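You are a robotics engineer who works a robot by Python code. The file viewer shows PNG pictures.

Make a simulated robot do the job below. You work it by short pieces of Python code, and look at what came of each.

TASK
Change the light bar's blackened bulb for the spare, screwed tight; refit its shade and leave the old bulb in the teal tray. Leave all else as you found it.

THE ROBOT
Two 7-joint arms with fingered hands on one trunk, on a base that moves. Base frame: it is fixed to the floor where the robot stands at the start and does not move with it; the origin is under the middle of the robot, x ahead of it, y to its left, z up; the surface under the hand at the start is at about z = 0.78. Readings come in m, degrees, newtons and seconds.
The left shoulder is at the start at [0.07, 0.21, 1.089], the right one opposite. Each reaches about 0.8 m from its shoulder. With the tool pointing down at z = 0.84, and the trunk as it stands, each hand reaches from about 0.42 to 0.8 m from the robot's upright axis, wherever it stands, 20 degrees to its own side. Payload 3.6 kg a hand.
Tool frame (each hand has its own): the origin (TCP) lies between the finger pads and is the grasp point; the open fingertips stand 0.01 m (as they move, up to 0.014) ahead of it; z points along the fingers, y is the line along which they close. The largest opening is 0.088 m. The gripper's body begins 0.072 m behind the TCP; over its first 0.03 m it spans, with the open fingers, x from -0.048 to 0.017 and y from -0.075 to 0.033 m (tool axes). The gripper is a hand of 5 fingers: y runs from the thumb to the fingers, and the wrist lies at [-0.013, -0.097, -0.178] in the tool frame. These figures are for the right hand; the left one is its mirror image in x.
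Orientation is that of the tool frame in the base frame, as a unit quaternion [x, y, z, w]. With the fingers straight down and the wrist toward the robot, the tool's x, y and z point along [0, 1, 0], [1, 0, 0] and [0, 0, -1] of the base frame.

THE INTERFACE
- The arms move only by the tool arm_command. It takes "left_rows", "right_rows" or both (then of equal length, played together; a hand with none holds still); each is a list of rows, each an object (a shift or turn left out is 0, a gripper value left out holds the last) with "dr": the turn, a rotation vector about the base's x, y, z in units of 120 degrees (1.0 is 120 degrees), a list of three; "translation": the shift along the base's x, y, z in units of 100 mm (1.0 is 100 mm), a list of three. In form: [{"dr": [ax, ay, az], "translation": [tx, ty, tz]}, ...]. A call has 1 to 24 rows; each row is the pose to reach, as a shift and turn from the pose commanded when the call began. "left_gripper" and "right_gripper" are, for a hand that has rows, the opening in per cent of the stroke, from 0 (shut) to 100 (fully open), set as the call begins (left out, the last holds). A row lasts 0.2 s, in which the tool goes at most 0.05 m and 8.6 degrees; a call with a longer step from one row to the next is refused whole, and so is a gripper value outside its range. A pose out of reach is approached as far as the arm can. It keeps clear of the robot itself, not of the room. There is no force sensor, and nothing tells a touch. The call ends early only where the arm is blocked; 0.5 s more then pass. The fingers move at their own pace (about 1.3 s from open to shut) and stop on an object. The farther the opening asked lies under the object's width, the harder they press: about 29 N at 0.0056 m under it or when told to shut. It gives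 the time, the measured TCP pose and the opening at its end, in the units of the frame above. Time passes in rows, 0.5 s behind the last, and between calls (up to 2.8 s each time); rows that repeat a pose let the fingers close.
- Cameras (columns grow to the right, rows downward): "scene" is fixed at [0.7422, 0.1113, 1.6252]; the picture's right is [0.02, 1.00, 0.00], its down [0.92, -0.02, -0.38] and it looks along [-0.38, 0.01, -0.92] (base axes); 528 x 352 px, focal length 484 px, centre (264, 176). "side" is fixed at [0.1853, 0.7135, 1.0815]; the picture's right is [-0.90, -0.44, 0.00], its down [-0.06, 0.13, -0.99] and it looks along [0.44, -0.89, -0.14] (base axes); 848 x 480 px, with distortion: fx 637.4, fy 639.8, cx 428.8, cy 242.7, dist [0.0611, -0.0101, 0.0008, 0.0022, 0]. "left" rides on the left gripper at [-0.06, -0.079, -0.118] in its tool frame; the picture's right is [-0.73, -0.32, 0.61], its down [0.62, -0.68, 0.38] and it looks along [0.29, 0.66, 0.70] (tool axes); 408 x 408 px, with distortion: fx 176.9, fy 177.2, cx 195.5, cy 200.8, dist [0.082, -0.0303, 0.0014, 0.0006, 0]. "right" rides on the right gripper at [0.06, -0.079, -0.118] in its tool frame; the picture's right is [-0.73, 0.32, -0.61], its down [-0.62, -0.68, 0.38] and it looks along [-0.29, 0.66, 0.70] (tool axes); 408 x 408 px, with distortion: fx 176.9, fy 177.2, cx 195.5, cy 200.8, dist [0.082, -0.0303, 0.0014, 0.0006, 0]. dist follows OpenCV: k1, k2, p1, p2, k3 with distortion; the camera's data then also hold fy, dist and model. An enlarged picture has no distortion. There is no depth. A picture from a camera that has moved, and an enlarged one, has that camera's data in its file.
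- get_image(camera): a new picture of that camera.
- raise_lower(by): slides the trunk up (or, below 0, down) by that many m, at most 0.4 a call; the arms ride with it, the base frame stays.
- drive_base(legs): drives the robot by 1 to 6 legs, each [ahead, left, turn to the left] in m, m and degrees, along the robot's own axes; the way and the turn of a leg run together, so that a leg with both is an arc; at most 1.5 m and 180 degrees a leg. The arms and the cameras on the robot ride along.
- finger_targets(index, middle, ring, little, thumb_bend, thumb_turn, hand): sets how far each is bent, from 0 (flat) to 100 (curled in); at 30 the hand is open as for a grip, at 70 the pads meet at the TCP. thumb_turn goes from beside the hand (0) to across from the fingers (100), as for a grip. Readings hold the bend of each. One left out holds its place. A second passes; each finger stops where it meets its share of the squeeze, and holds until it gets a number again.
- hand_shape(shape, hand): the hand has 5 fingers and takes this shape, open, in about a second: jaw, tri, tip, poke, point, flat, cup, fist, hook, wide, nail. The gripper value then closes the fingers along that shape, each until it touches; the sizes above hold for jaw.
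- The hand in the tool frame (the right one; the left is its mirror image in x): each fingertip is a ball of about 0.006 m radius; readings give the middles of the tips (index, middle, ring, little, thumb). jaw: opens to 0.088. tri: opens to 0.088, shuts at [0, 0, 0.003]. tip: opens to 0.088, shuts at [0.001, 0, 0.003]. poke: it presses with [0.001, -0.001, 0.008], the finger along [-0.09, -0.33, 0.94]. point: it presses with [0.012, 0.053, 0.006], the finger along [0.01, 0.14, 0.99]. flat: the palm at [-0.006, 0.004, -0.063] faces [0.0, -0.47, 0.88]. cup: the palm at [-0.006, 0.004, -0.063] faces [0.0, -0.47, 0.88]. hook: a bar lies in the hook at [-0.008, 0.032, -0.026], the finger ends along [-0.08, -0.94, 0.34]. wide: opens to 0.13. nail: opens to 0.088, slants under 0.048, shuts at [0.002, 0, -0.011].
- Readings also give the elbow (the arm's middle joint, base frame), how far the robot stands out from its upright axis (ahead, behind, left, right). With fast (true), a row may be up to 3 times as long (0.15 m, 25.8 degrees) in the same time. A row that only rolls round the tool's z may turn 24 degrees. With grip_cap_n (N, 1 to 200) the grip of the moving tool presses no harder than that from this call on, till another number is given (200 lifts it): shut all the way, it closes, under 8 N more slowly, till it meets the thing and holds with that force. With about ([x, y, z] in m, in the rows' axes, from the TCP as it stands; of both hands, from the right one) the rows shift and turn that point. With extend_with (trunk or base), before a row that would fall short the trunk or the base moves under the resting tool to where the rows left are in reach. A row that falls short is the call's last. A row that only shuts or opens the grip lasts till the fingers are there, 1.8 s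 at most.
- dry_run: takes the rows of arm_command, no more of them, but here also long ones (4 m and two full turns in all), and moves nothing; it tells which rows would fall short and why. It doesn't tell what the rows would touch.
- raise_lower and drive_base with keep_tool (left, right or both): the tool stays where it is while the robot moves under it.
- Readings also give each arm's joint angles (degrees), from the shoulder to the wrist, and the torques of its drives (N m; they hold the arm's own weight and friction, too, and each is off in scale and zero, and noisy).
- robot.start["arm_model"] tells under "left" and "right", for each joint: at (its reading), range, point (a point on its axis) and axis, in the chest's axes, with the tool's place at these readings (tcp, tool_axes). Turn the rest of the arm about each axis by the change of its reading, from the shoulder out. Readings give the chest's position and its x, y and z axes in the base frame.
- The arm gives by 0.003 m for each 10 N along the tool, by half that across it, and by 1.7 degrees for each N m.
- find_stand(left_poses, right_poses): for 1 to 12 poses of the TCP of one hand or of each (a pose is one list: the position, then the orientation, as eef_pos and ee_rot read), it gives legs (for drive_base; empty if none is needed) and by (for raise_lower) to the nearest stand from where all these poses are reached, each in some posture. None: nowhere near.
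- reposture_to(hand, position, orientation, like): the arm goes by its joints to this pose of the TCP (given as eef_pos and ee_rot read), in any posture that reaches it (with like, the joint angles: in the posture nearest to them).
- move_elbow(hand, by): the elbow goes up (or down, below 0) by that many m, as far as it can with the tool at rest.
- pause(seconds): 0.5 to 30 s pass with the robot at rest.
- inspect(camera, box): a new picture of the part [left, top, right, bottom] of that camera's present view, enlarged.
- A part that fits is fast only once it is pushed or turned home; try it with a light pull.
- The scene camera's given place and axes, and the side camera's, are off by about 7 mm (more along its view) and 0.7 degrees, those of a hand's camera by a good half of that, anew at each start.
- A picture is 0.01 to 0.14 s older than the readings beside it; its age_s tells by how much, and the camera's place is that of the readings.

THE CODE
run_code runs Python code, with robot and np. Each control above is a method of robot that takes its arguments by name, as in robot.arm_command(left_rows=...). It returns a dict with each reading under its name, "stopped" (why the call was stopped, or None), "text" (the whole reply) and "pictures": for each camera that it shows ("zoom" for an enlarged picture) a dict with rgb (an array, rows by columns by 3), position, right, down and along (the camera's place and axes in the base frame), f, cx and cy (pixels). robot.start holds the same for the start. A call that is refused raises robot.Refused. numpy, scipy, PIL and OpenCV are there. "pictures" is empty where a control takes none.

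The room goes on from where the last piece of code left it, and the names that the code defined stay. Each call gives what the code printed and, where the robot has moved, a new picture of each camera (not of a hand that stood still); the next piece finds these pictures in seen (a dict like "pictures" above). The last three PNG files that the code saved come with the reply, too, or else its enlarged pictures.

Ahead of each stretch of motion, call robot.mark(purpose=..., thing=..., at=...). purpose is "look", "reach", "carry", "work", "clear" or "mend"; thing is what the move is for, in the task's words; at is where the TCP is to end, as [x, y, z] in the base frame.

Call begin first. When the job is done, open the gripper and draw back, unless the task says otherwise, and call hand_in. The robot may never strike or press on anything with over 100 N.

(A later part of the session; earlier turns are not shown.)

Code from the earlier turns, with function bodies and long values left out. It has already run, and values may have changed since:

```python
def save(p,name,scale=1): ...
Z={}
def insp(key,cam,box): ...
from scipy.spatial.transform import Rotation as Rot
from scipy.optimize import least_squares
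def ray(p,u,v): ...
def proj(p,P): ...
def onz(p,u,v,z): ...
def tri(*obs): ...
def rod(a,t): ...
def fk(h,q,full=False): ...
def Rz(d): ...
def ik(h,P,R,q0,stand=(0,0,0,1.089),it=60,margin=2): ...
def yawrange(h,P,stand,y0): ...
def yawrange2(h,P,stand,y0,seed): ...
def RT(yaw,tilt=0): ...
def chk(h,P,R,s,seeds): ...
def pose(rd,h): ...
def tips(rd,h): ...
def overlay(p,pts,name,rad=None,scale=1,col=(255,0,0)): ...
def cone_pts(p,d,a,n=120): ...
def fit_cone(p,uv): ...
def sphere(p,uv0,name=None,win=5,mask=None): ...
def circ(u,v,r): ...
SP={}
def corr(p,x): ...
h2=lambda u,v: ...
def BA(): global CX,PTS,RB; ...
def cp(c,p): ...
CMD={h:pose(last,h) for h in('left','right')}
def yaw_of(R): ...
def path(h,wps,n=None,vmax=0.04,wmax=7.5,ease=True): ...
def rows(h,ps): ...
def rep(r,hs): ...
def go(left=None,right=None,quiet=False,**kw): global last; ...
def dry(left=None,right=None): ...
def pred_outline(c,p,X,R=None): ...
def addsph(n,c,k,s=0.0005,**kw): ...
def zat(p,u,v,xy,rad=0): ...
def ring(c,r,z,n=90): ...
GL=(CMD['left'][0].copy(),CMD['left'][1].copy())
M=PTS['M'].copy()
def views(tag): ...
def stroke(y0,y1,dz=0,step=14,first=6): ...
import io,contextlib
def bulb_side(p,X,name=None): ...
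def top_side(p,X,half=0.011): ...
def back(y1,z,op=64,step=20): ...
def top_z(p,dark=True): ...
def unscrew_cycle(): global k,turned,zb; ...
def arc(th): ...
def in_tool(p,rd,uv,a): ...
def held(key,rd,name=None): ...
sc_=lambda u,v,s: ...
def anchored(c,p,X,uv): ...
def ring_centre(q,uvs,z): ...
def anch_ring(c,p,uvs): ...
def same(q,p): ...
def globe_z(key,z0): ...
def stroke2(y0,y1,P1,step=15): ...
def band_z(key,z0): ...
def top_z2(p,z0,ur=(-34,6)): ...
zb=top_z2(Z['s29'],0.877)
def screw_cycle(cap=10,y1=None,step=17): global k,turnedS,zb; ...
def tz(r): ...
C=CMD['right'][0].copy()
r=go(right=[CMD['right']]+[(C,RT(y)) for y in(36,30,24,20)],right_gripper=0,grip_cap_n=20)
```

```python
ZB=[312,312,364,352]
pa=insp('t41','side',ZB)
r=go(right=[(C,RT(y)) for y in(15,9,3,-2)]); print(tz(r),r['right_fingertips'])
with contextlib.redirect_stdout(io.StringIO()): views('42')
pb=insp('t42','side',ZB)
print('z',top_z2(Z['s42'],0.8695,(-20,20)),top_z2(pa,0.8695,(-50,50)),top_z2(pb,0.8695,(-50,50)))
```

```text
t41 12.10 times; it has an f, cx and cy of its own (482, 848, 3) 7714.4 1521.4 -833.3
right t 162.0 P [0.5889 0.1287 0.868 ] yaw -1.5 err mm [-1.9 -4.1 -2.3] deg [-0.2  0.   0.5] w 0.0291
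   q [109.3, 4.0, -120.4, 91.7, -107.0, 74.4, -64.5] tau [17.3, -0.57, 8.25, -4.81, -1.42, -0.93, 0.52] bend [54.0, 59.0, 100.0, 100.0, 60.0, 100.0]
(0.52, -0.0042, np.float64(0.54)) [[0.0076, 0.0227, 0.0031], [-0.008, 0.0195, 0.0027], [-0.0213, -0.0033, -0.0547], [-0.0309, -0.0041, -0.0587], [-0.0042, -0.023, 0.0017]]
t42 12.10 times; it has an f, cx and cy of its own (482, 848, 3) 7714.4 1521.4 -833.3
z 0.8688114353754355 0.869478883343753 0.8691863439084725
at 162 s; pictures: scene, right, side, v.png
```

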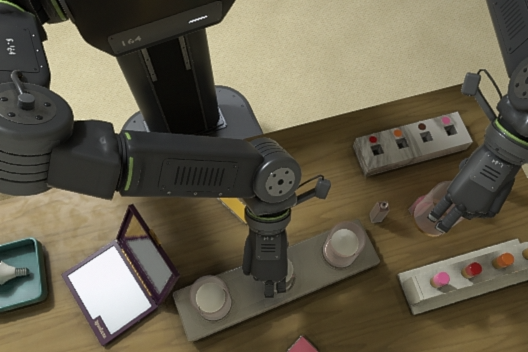

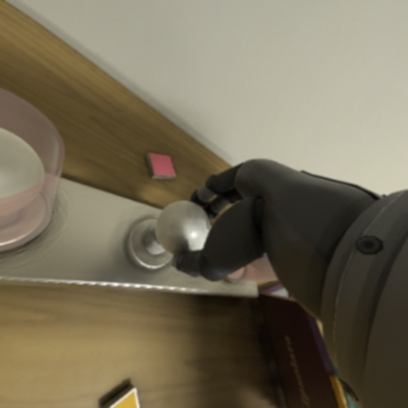

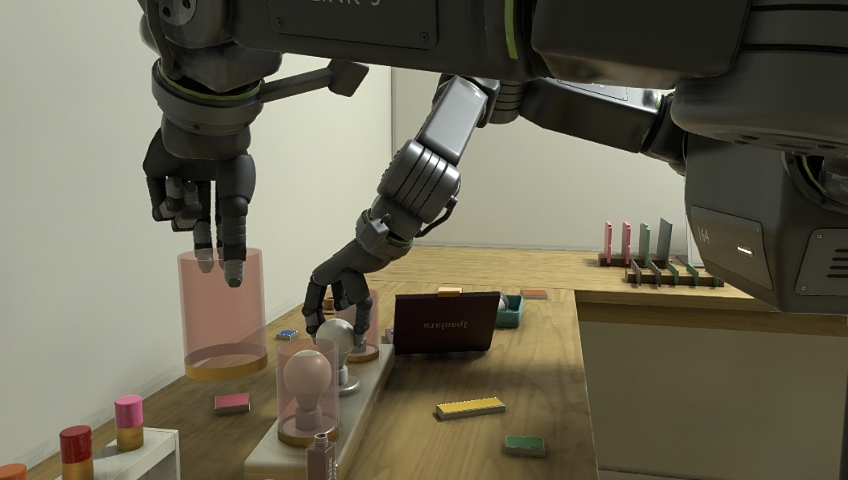

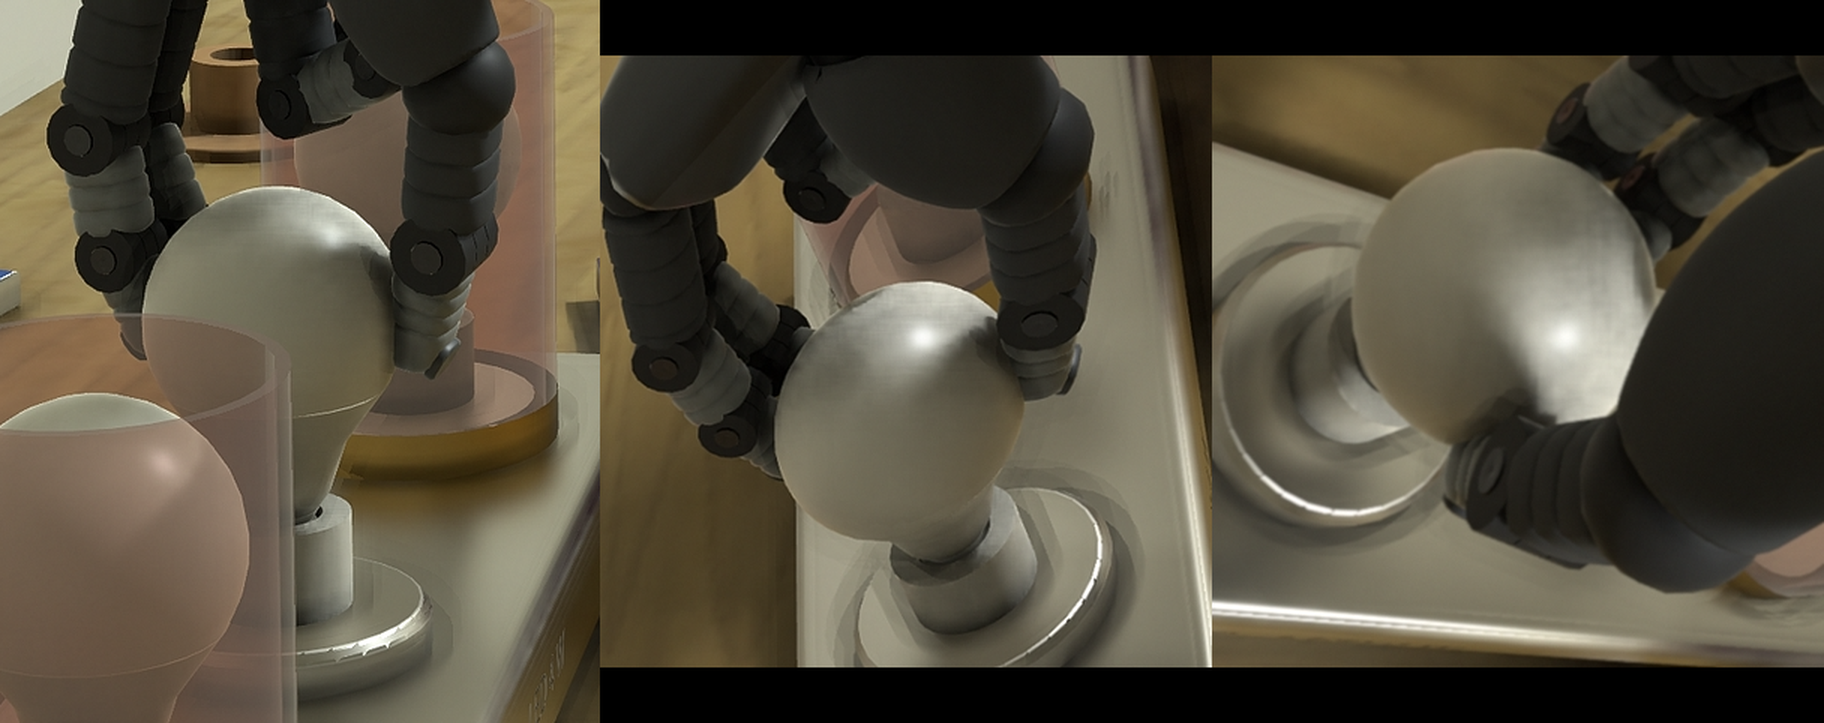

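```python
robot.mark(purpose='clear',thing="the spare bulb",at=[0.60,-0.12,1.0])
r=go(right=[CMD['right']],right_gripper=78); print(tz(r),r['right_fingertips']); RD43=r
insp('sc43','scene',[160,200,390,352]); insp('sc43L','scene',[298,215,386,274]); insp('sc43R','scene',[165,270,253,329]); insp('s43','side',[270,290,400,420]); insp('r43','right',[130,185,240,295])
NEW={}
for n,k_ in(('L','sc43L'),('R','sc43R')):
    uv,a=sphere(Z[k_],pred_outline('scene',Z[k_],PTS[n]+[0.001,0.004,0]),win=14,name='a.png' if n=='L' else 'b.png')
    q=cp('scene',Z[k_]); now=onz(q,*uv,PTS[n][2]); o=SP[n,'scene','sc_bar']; was=onz(cp('scene',Z['sc_bar']),*o[0],PTS[n][2]); NEW[n]=now-was; print(n,'shift',NEW[n])
M2=PTS['M']+(NEW['L']+NEW['R'])/2; print(M2)
overlay(cp('side',Z['s43']),np.vstack([M2,PTS['L']+NEW['L'],PTS['R']+NEW['R']]),'c.png',RB)
```

```text
right t 164.7 P [0.5883 0.1329 0.8686] yaw -1.9 err mm [-2.5  0.1 -1.7] deg [-0.2 -0.1  0.1] w 0.0686
   q [109.2, 3.6, -120.3, 91.0, -106.8, 74.6, -64.3] tau [13.97, 0.97, 4.9, -2.86, -0.43, 0.24, -0.07] bend [38.0, 39.0, 95.0, 96.0, 40.0, 99.0]
(-0.07, 0.0002, np.float64(0.06)) [[0.0077, 0.041, 0.0041], [-0.0074, 0.0398, 0.0031], [-0.0212, -0.0065, -0.0476], [-0.0314, -0.0067, -0.0524], [0.0002, -0.0404, 0.0024]]
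sc43 2.30 times; it has an f, cx and cy of its own (352, 528, 3) 1110.1 238.7 -52.0
sc43L 5.97 times; it has an f, cx and cy of its own (352, 528, 3) 2884.9 -201.4 -232.7
sc43R 5.97 times; it has an f, cx and cy of its own (352, 528, 3) 2884.9 592.1 -560.8
s43 3.74 times; it has an f, cx and cy of its own (482, 848, 3) 2385.2 774.2 -175.9
r43 3.74 times; it has an f, cx and cy of its own (408, 408, 3) 662.0 242.4 61.3
sphere [280.3 168.1] dist for R=22.5: 0.8034 inl 113 / 115
L shift [0.0016 0.0049 0.    ]
sphere [275.  162.4] dist for R=22.5: 0.7798 inl 105 / 115
R shift [-0.0012  0.0041  0.    ]
[0.5896 0.1371 0.8692]
at 165 s; pictures: scene, right, side, a.png, b.png, c.png
```

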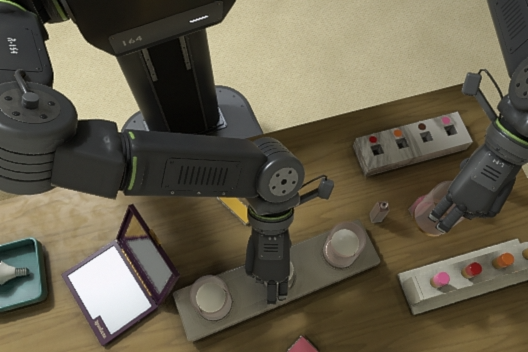

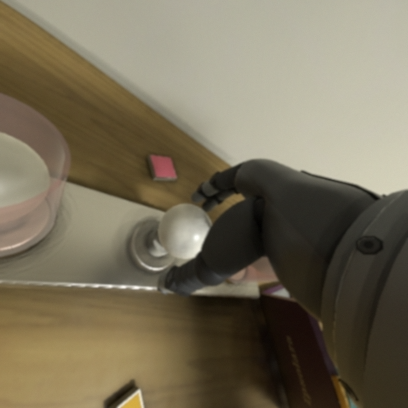

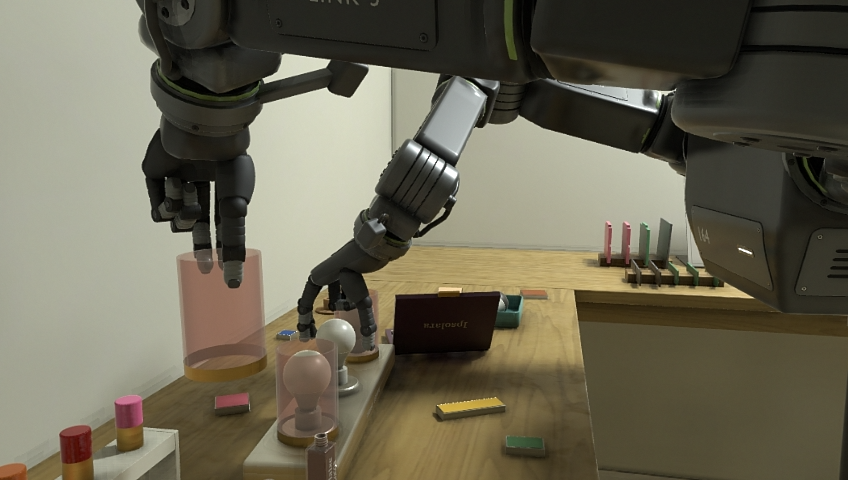

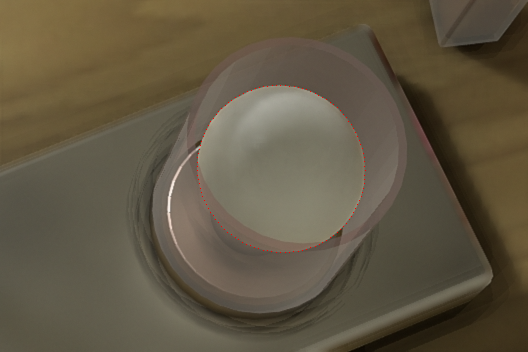

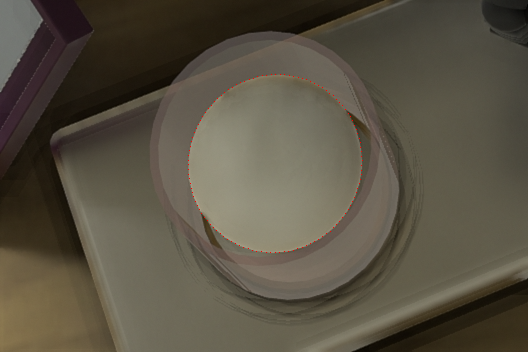

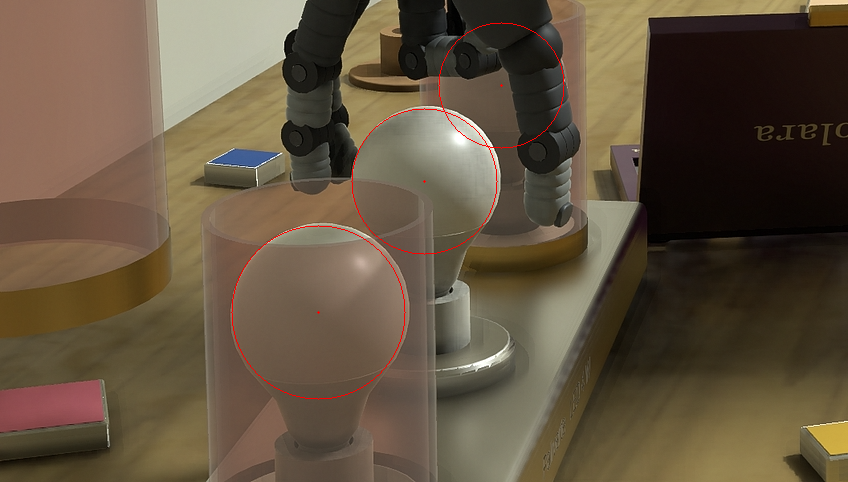

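```python
C0=CMD['right'][0].copy()
pr=path('right',[(C0+[0,0.002,0.045],RT(0)),([0.60,0.085,0.972],RT(10)),([0.615,-0.02,0.992],RT(22))],vmax=0.035)
AL=GL[0][:2]+(M2-M)[:2]-np.array([0.0008,0])
pl=[CMD['left']]*4+path('left',[(np.r_[AL+[-0.012,0.04],0.993],GL[1]),(np.r_[AL,0.975],GL[1])],vmax=0.035)
n=max(len(pl),len(pr)); pl+=[pl[-1]]*(n-len(pl)); pr+=[pr[-1]]*(n-len(pr))
for a,b in zip(pl,pr): print(a[0].round(3),b[0].round(3),'shade bottom %.3f'%(a[0][2]-0.074),'gap to L shade %.3f'%(np.hypot(*(a[0][:2]-(PTS['L']+NEW['L'])[:2]))-0.058))
d=dry(left=pl,right=pr)
if 'every row is in reach' in d['text']:
    robot.mark(purpose='carry',thing="the shade back onto its seat",at=[M2[0],M2[1],0.885])
    r=go(left=pl,right=pr); RD44=r; print(r['left_fingertips'])
    p=insp('s44','side',[270,215,410,405]); save(p,'a.png',1.5)
    p=insp('r44','right',[0,70,150,230]); save(p,'b.png',2)
    p=insp('l44','left',[140,160,310,330]); save(p,'c.png',2)
```

```text
[0.52  0.37  0.995] [0.591 0.134 0.886] shade bottom 0.921 gap to L shade 0.071
[0.52  0.37  0.995] [0.591 0.135 0.915] shade bottom 0.921 gap to L shade 0.071
[0.52  0.37  0.995] [0.593 0.123 0.942] shade bottom 0.921 gap to L shade 0.071
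[0.52  0.37  0.995] [0.598 0.098 0.965] shade bottom 0.921 gap to L shade 0.071
[0.525 0.353 0.995] [0.602 0.073 0.976] shade bottom 0.921 gap to L shade 0.053
[0.534 0.321 0.995] [0.606 0.047 0.984] shade bottom 0.921 gap to L shade 0.020
[0.544 0.289 0.995] [0.61  0.017 0.99 ] shade bottom 0.921 gap to L shade -0.013
[0.553 0.258 0.994] [ 0.613 -0.008  0.992] shade bottom 0.920 gap to L shade -0.043
[0.562 0.227 0.994] [ 0.615 -0.02   0.992] shade bottom 0.920 gap to L shade -0.036
[0.571 0.197 0.994] [ 0.615 -0.02   0.992] shade bottom 0.920 gap to L shade -0.005
[0.58  0.168 0.992] [ 0.615 -0.02   0.992] shade bottom 0.918 gap to L shade 0.025
[0.586 0.146 0.981] [ 0.615 -0.02   0.992] shade bottom 0.907 gap to L shade 0.047
[0.589 0.136 0.975] [ 0.615 -0.02   0.992] shade bottom 0.901 gap to L shade 0.058
every row is in reach
left fingertips at the last pose, as now bent (base frame): [[0.608, 0.114, 0.973], [0.617, 0.126, 0.973], [0.599, 0.156, 1.031], [0.604, 0.165, 1.036], [0.561, 0.156, 0.974]]
right fingertips at the last pose, as now bent (base frame): [[0.648, 0.002, 0.988], [0.652, -0.012, 0.989], [0.615, -0.042, 1.039], [0.618, -0.052, 1.044], [0.575, -0.036, 0.99]]
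left t 168.7 P [0.5925 0.1367 0.9773] yaw -35.4 err mm [3.5 0.2 2.3] deg [ 0.1 -0.1 -0.4] w 0.0484
   q [104.3, 32.0, -97.4, 93.1, 99.8, -52.5, 3.4] tau [8.97, 0.12, 6.11, -1.12, -0.01, 0.37, -0.02] bend [50.0, 50.0, 100.0, 100.0, 46.0, 99.0]
right t 168.7 P [ 0.6128 -0.0206  0.9924] yaw 21.9 err mm [-2.2 -0.6  0.4] deg [ 0.1 -0.1 -0.1] w 0.0686
   q [129.9, 41.0, -121.0, 118.3, -103.0, 63.8, -99.8] tau [11.02, -2.5, 5.41, -3.1, -0.42, 0.0, -0.02] bend [38.0, 39.0, 95.0, 96.0, 40.0, 98.0]
[[-0.0079, 0.0266, 0.0035], [0.007, 0.0281, 0.0038], [0.0203, -0.0041, -0.0555], [0.0305, -0.0049, -0.0598], [-0.0007, -0.0345, 0.0019]]
s44 2.55 times; it has an f, cx and cy of its own (482, 848, 3) 1628.4 650.4 70.4
r44 2.63 times; it has an f, cx and cy of its own (408, 408, 3) 465.1 506.6 332.0
l44 2.46 times; it has an f, cx and cy of its own (408, 408, 3) 434.9 134.9 100.9
at 169 s; pictures: scene, right, left, side, a.png, b.png, c.png
```

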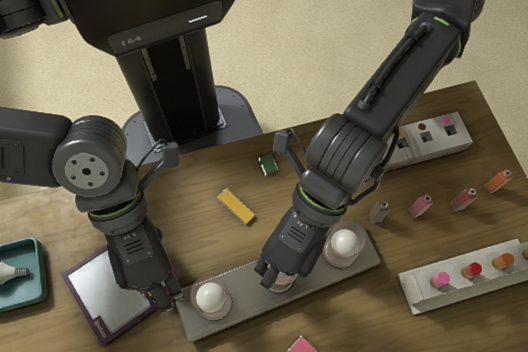

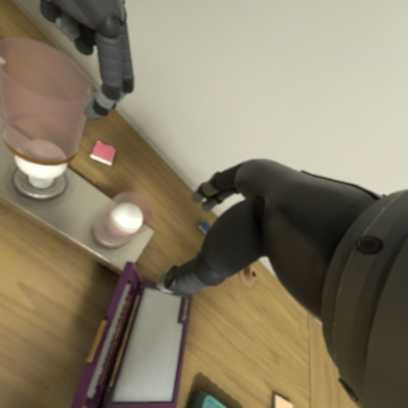

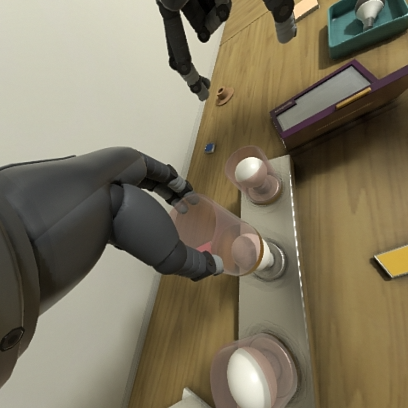

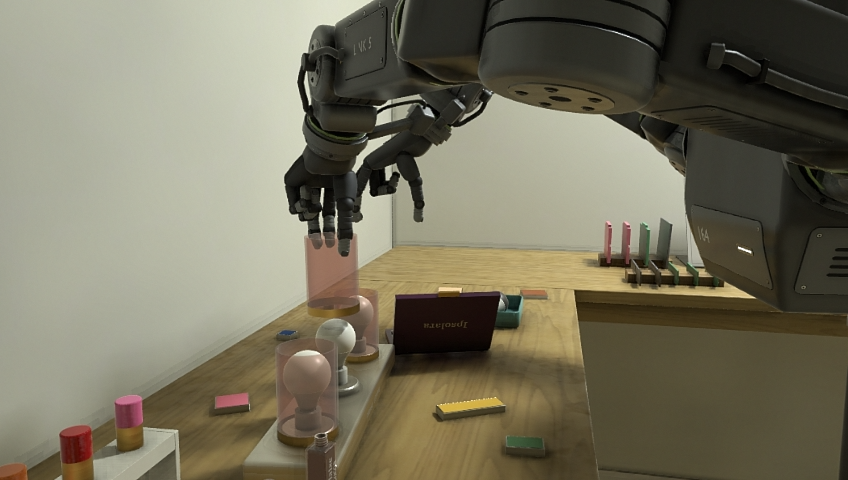

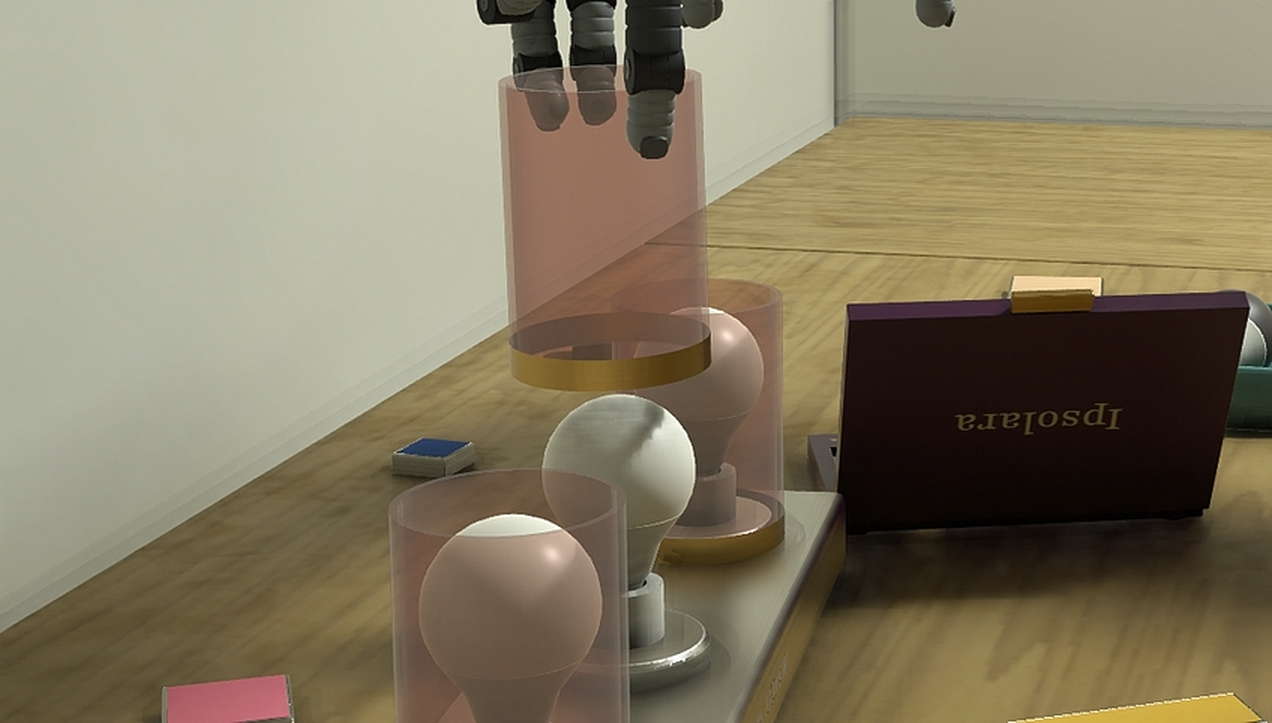

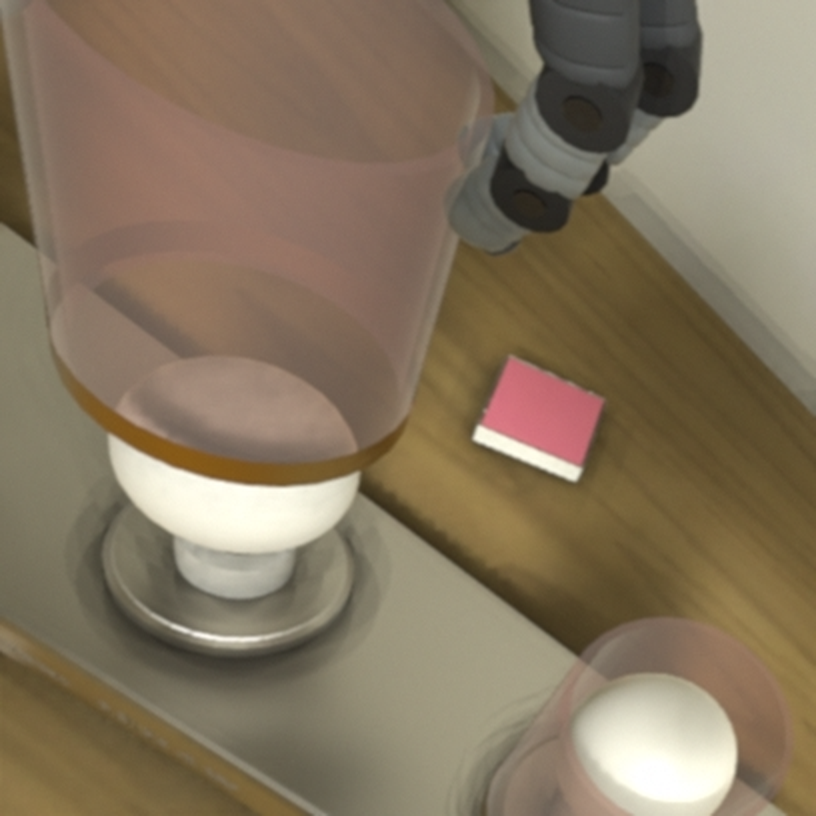

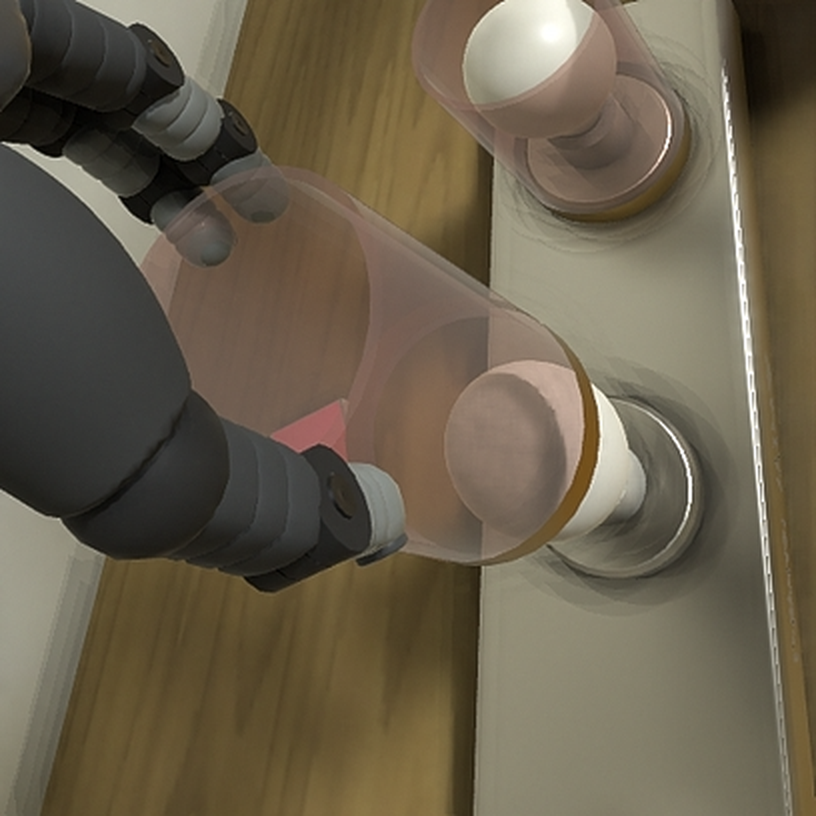

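```python
def anchor_bulb(c,key,mask=None,win=8):
    p=Z[key]; uv,a=sphere(p,pred_outline(c,p,M2),win=win,mask=mask); q=anchored(c,p,M2,uv); print(c,'anchor shift',q['position']-cp(c,p)['position']); return q
qs=anchor_bulb('side','s44',mask=lambda u,v:v<325); qr=anchor_bulb('right','r44',mask=lambda u,v:v>245 or v<210); ql=anchor_bulb('left','l44',mask=lambda u,v:u<270)
def fit_shade(obs,x0,Hs=0.0845):
    t=np.linspace(0,2*np.pi,1440)
    def geom(x):
        a=np.array([x[3],x[4],1]);a/=np.linalg.norm(a);e1=np.cross(a,[0,1,0]);e1/=np.linalg.norm(e1);return x[:3],a,e1,np.cross(a,e1),x[5]
    def res(x):
        B,a,e1,e2,Rr=geom(x); out=[]
        for q,s,kind,pts in obs:
            for uv in pts:
                o,d=ray(q,*sc_(*uv,s))
                if kind=='sil': n=np.cross(d,a);n/=np.linalg.norm(n); out.append(abs((B-o)@n)-Rr)
                else:
                    c=B+a*{'bot':0,'col':0.008,'top':Hs}[kind]; X=o+d*((c-o)@a)/(d@a); rad=X-c; L=np.linalg.norm(rad); tan=np.cross(a,rad/L); n=np.cross(d,tan);n/=np.linalg.norm(n)
                    out.append((L-Rr)*abs(n@(rad/L)))
        return np.array(out)*1000
    so=least_squares(res,x0,x_scale=[1e-3]*3+[1e-2]*2+[1e-3],loss='soft_l1',f_scale=0.3); x=so.x
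    print('bottom centre rel',((x[:2]-M2[:2])*1000).round(2),'z',round(x[2],4),'lean deg',np.degrees(x[3:5]).round(2),'R',round(x[5],4),'rms',so.fun.std().round(2),abs(so.fun).max().round(2)); return x
obs=[(qs,1.5,'sil',[(499.5,90),(510,340),(702,78),(711,335)]),(qs,1.5,'bot',[(530,383),(600,390),(660,384),(700,370)]),(qs,1.5,'top',[(600,66),(570,96)]),
 (qr,2,'bot',[(90,415),(180,468),(280,485),(360,470),(405,430)]),(qr,2,'sil',[(20,150),(48,320),(452,260),(414,395)]),
 (ql,2,'bot',[(601,440),(585,372),(590,490),(545,545),(490,566)]),(ql,2,'sil',[(360,203),(510,298)]),(ql,2,'top',[(280,167),(200,190),(150,255),(378,290)])]
x=fit_shade(obs,[M2[0],M2[1],0.902,0,0,0.029]); XS=x
print('TCP rel',(pose(RD44,'left')[0]-M2)*1000)
```

```text
sphere [412.1 313.4] dist for R=22.5: 0.7378 inl 69 / 69
side anchor shift [ 0.0003  0.0004 -0.0003]
sphere [120.7 227.8] dist for R=22.5: 0.2879 inl 87 / 87
right anchor shift [ 0.0007 -0.0002  0.0001]
sphere [265.9 224.1] dist for R=22.5: 0.2433 inl 59 / 59
left anchor shift [-0.0008  0.0004 -0.0004]
bottom centre rel [0.6  1.24] z 0.9017 lean deg [1.12 0.96] R 0.029 rms 0.43 0.88
TCP rel [  2.8695  -0.4196 108.1415]
at 169 s; pictures: none, as the robot has not moved
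```

```python
rv=np.array([XS[4],-XS[3],0]); dR=Rot.from_rotvec(rv).as_matrix(); Pm=pose(RD44,'left')[0]
shift=(dR@(Pm-XS[:3])-(Pm-XS[:3]))+np.r_[M2[:2]-XS[:2],0]; print(shift)
C0=CMD['left'][0].copy(); RL=dR@CMD['left'][1]; DZ=0.8255-XS[2]
pl=[(C0+shift*0.6+[0,0,-0.005],RL)]+[(C0+shift+[0,0,z],RL) for z in(-0.018,-0.035,-0.052,-0.067,DZ)]
r=go(left=pl); RD45=r
p=insp('s45','side',[290,290,390,410]); save(p,'a.png',1.5)
p=insp('r45','right',[0,120,100,220]); save(p,'b.png',2)
p=insp('l45','left',[160,170,290,300]); save(p,'c.png',2)
```

```text
[-0.0021 -0.0025 -0.    ]
left t 170.4 P [0.5891 0.1338 0.898 ] yaw -35.3 err mm [ 2.1 -0.2 -0.8] deg [-0.   0.1 -0.3] w 0.0484
   q [98.2, 32.3, -102.6, 96.5, 89.6, -44.1, 8.0] tau [8.91, -0.65, 5.88, -0.01, -0.08, 0.47, -0.01] bend [50.0, 50.0, 100.0, 100.0, 46.0, 99.0]
s45 4.05 times; it has an f, cx and cy of its own (482, 848, 3) 2581.9 783.1 -190.3
r45 4.20 times; it has an f, cx and cy of its own (408, 408, 3) 742.8 788.9 329.2
l45 3.19 times; it has an f, cx and cy of its own (408, 408, 3) 565.0 112.7 98.8
at 170 s; pictures: scene, left, side, a.png, b.png, c.png
```

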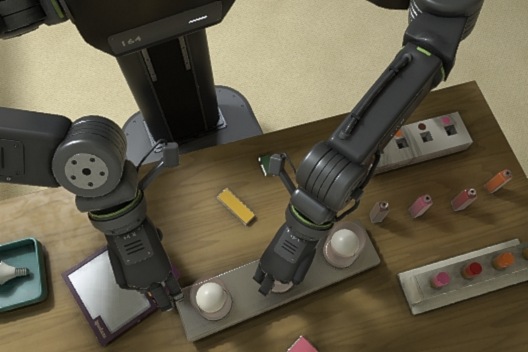

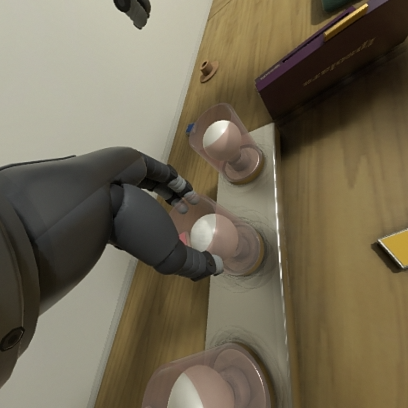

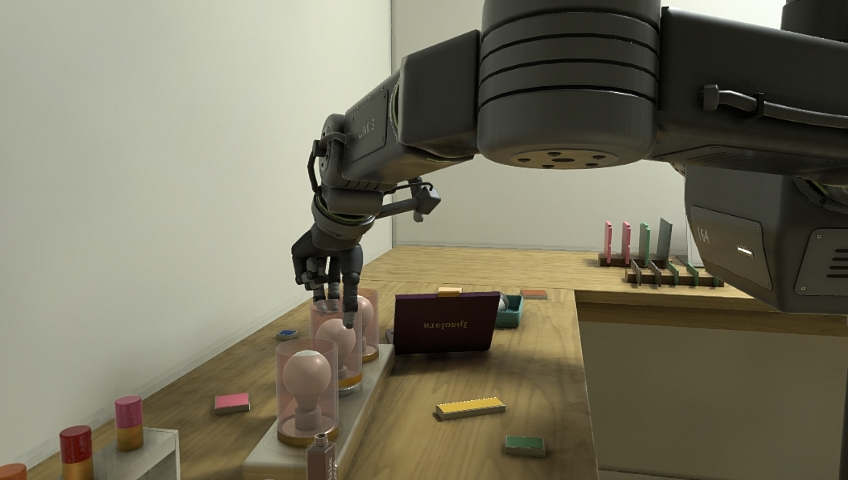

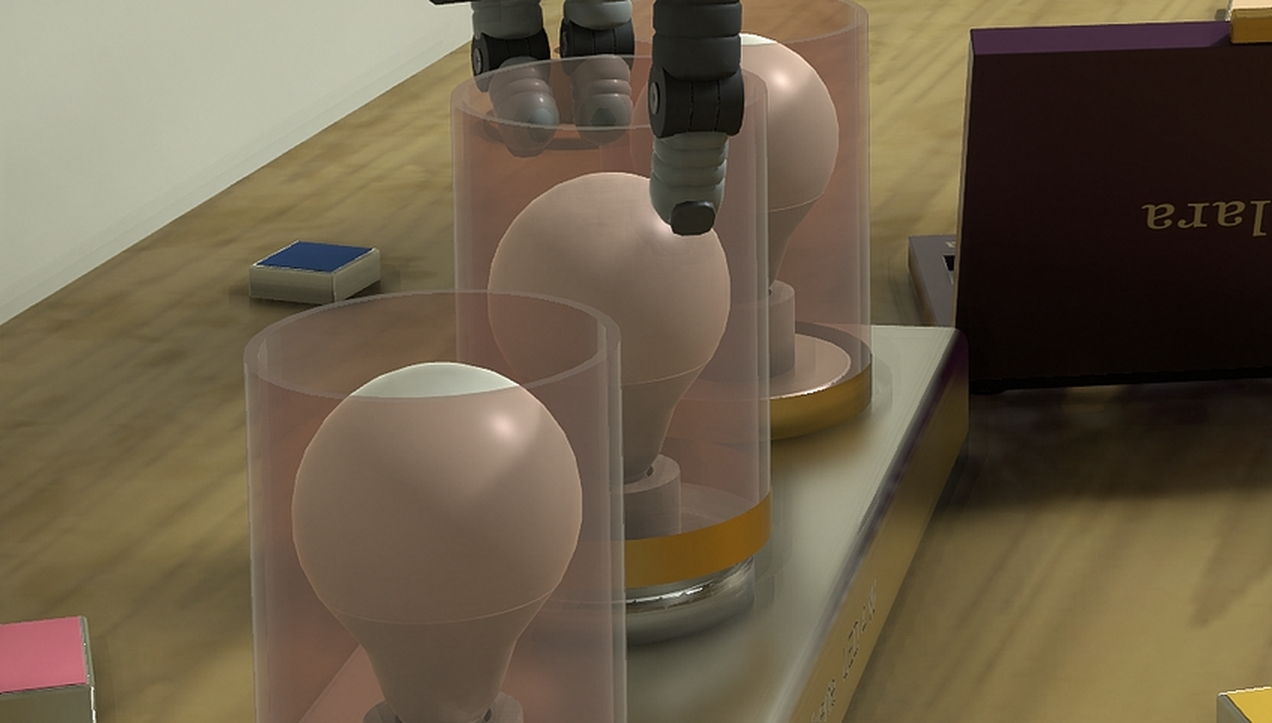

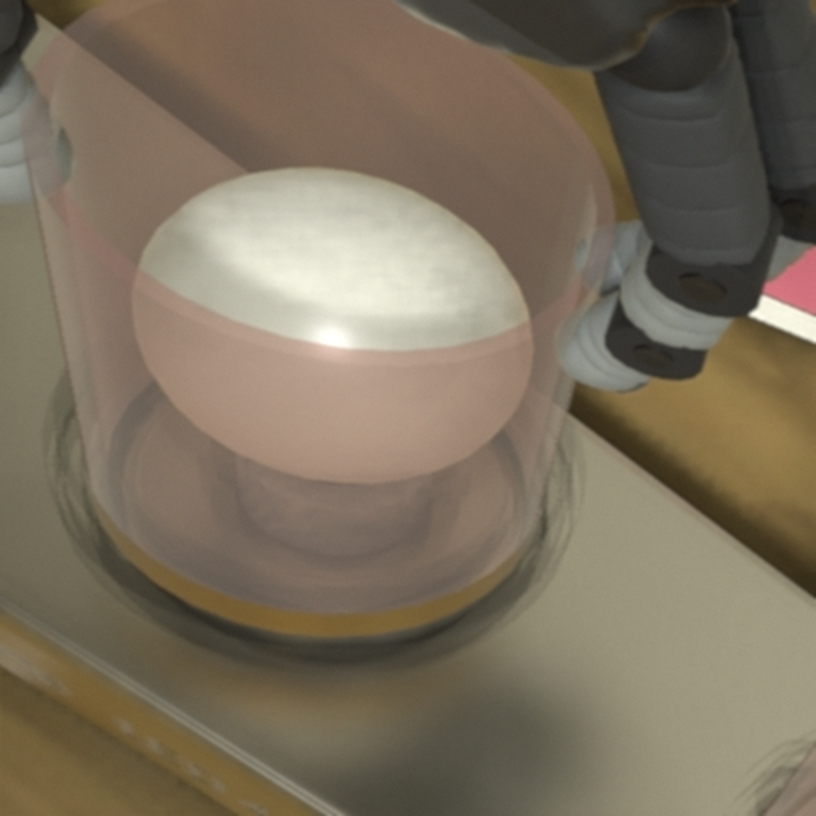

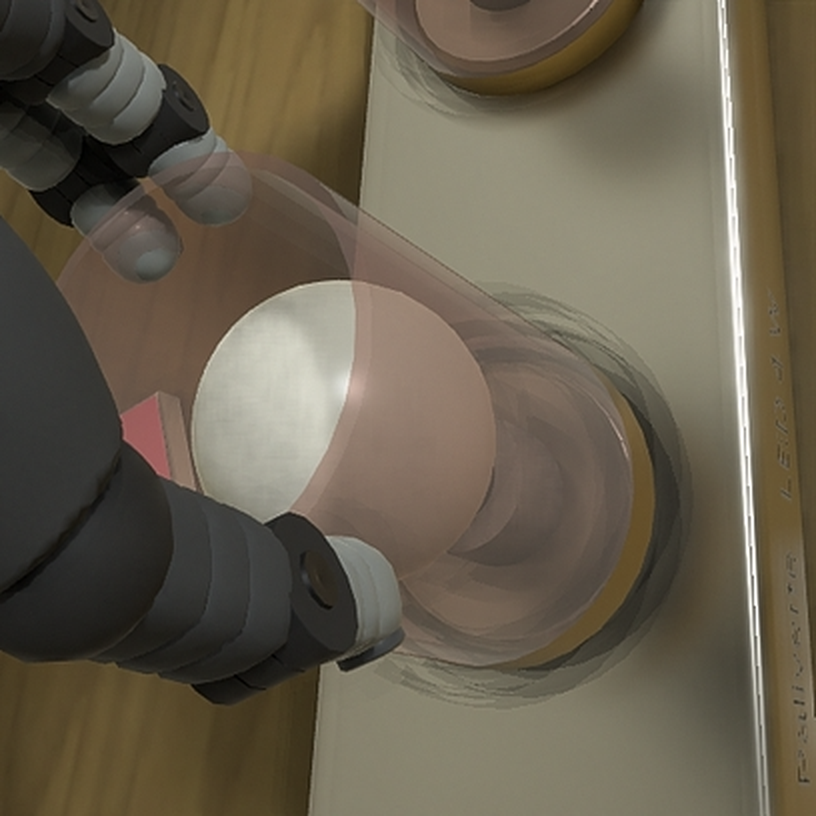

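```python
qs=anchor_bulb('side','s45',mask=lambda u,v:v<240 and not(u>425 and v<160)); qr=anchor_bulb('right','r45'); ql=anchor_bulb('left','l45',mask=lambda u,v:v<245)
obs=[(qs,1.5,'sil',[(451.5,105),(456,285),(766,95),(771,490)]),(qs,1.5,'bot',[(640,587),(700,579),(745,561)]),(qs,1.5,'top',[(560,56),(570,129)]),
 (qr,2,'bot',[(130,560),(210,615),(335,637),(440,617),(505,572)]),(qr,2,'sil',[(36,210),(85,470),(572,400),(545,510)]),(qr,2,'top',[(612,215),(560,105),(250,338),(400,365)]),
 (ql,2,'bot',[(655,490),(635,410),(630,580),(575,645),(510,668)]),(ql,2,'sil',[(370,213),(530,320)]),(ql,2,'top',[(235,150),(130,195),(65,275),(370,300)])]
XS=fit_shade(obs,[M2[0],M2[1],0.823,0,0,0.029])
```

```text
sphere [405.8 195.5] dist for R=22.5: 0.7386 inl 65 / 65
side anchor shift [ 0.0005  0.0004 -0.0002]
sphere [172.5 164.1] dist for R=22.5: 0.2878 inl 120 / 120
right anchor shift [ 0.0008 -0.0001  0.0002]
sphere [170.3 214.7] dist for R=22.5: 0.1740 inl 75 / 75
left anchor shift [ 0.0004 -0.0007  0.0003]
bottom centre rel [-1.26 -0.14] z 0.8233 lean deg [ 0.29 -0.02] R 0.029 rms 0.37 0.87
at 170 s; pictures: none, as the robot has not moved
```

```python
C0=CMD['left'][0].copy(); sh=np.array([0.0011,0.0002,0])
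r=go(left=[(C0+sh+[0,0,z],RL) for z in(-0.001,-0.003,-0.006,-0.009,-0.0122)]); RD46=r; print(r['left_fingertips'])
p=insp('s46','side',[290,290,390,410]); save(p,'a.png',1.5)
p=insp('r46','right',[0,120,100,220]); save(p,'b.png',1.5)
p=insp('l46','left',[160,170,290,300]); save(p,'c.png',1.5)
```

```text
left t 171.8 P [0.588  0.1356 0.8893] yaw -35.3 err mm [-0.1  1.4  2.7] deg [-0.1 -0.1 -0.3] w 0.0484
   q [96.8, 32.4, -102.9, 96.3, 88.3, -43.2, 8.0] tau [8.33, 0.29, 5.39, -0.49, -0.07, 0.28, -0.04] bend [50.0, 50.0, 100.0, 100.0, 46.0, 99.0]
[[-0.0079, 0.0266, 0.0035], [0.007, 0.0281, 0.0038], [0.0203, -0.0041, -0.0555], [0.0305, -0.0049, -0.0598], [-0.0007, -0.0345, 0.0019]]
s46 4.05 times; it has an f, cx and cy of its own (482, 848, 3) 2581.9 783.1 -190.3
r46 4.20 times; it has an f, cx and cy of its own (408, 408, 3) 742.8 788.9 329.2
l46 3.19 times; it has an f, cx and cy of its own (408, 408, 3) 565.0 112.7 98.8
at 172 s; pictures: scene, left, side, a.png, b.png, c.png
```

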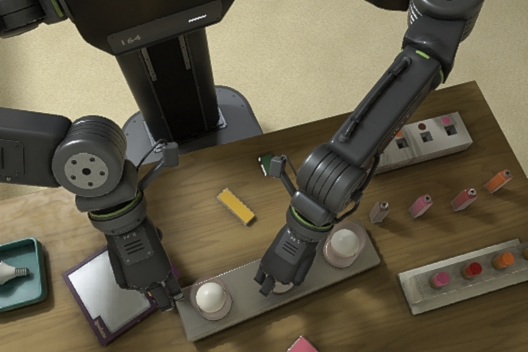

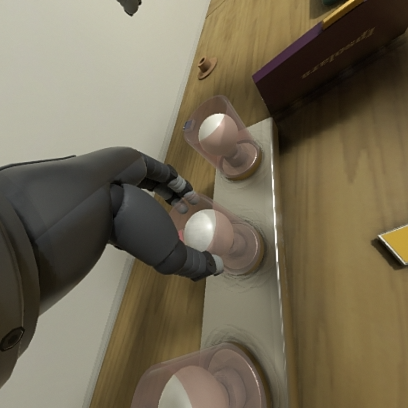

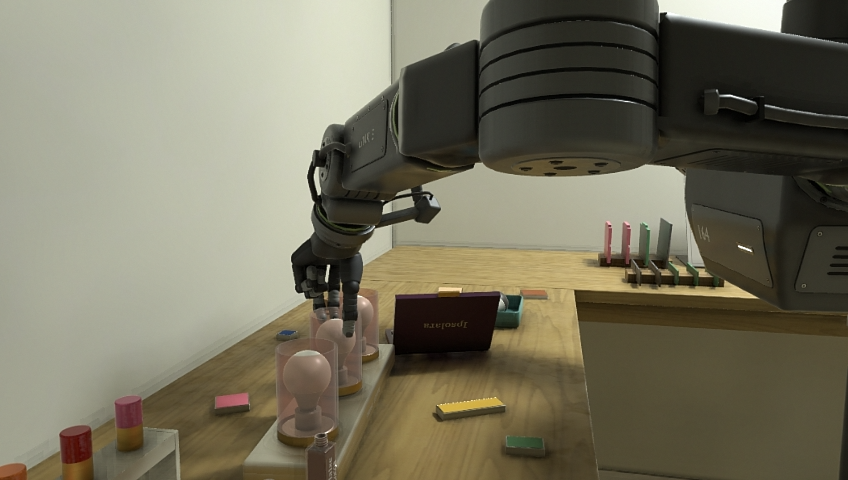

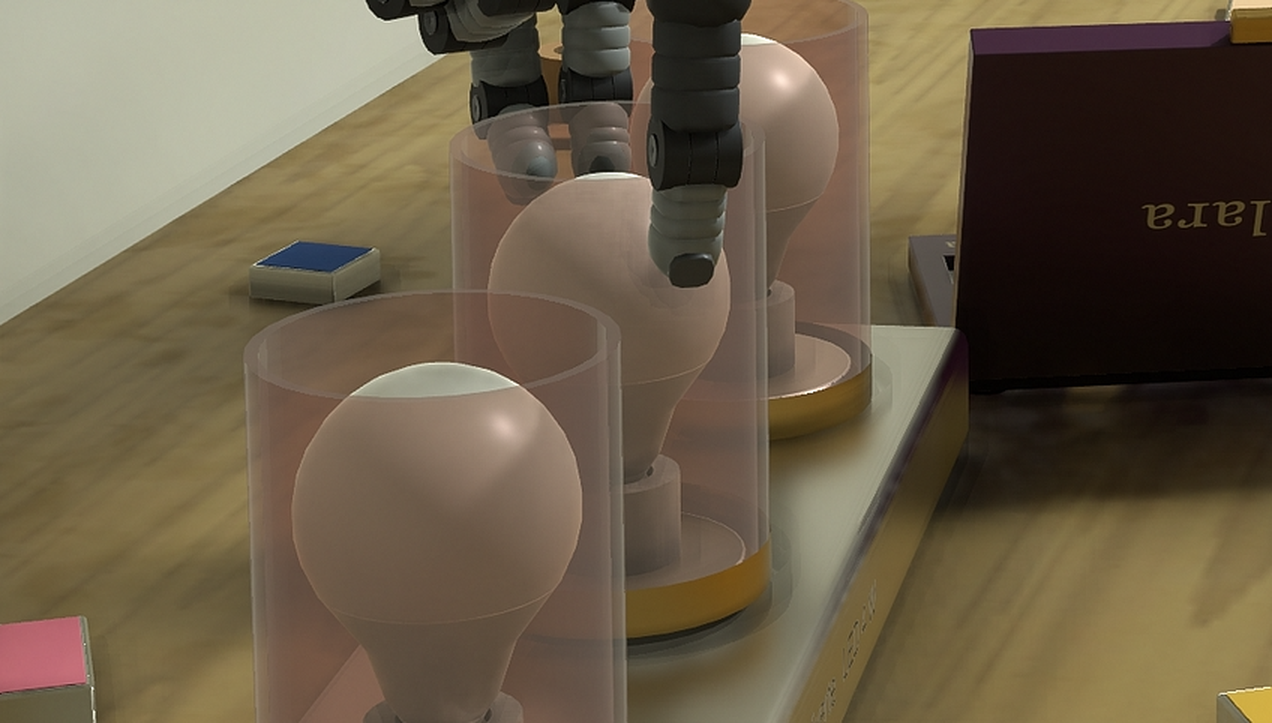

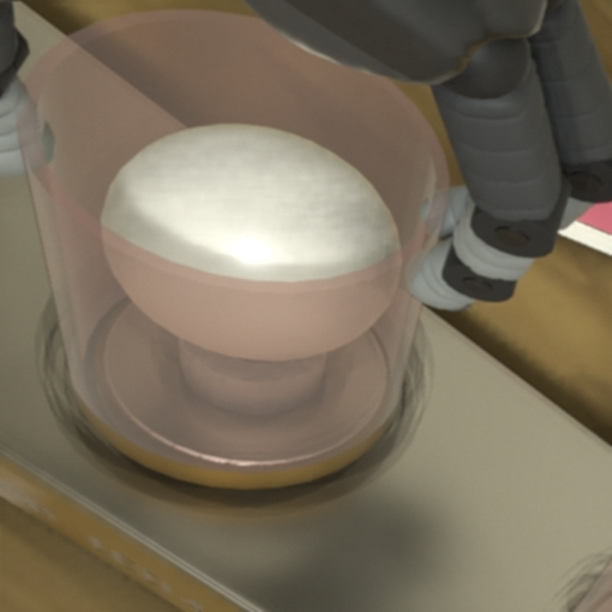

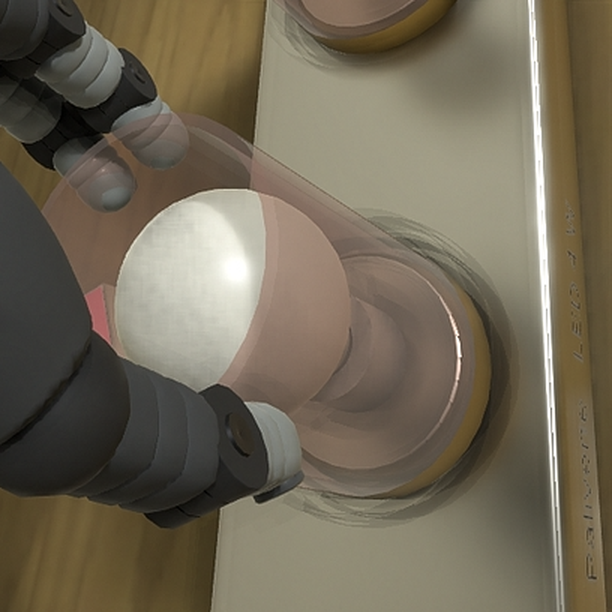

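```python
C0=CMD['left'][0].copy()
r=go(left=[(C0+[0,0,z],RL) for z in(-0.0012,-0.0024)]); print(r['left_fingertips'])
p=insp('s47','side',[290,290,390,410]); save(p,'a.png',1.5)
overlay(anchored('side',p,M2,(405.8,195.5)),np.vstack([ring(M2,0.029,0.8962,60),ring(M2,0.029,0.8118,60)]),'a.png',scale=1.5);
```

```text
left t 172.6 P [0.5884 0.1344 0.8891] yaw -35.3 err mm [0.3 0.2 4.9] deg [-0.  -0.2 -0.3] w 0.0484
   q [96.7, 32.4, -102.9, 96.4, 88.0, -42.9, 8.2] tau [7.12, -1.15, 3.69, 0.44, 0.06, -0.1, 0.02] bend [51.0, 50.0, 100.0, 100.0, 46.0, 99.0]
[[-0.0072, 0.0269, 0.0021], [0.007, 0.0281, 0.0038], [0.0203, -0.0041, -0.0555], [0.0305, -0.0049, -0.0598], [-0.0007, -0.0345, 0.0019]]
s47 4.05 times; it has an f, cx and cy of its own (482, 848, 3) 2581.9 783.1 -190.3
at 173 s; pictures: scene, side, a.png
```

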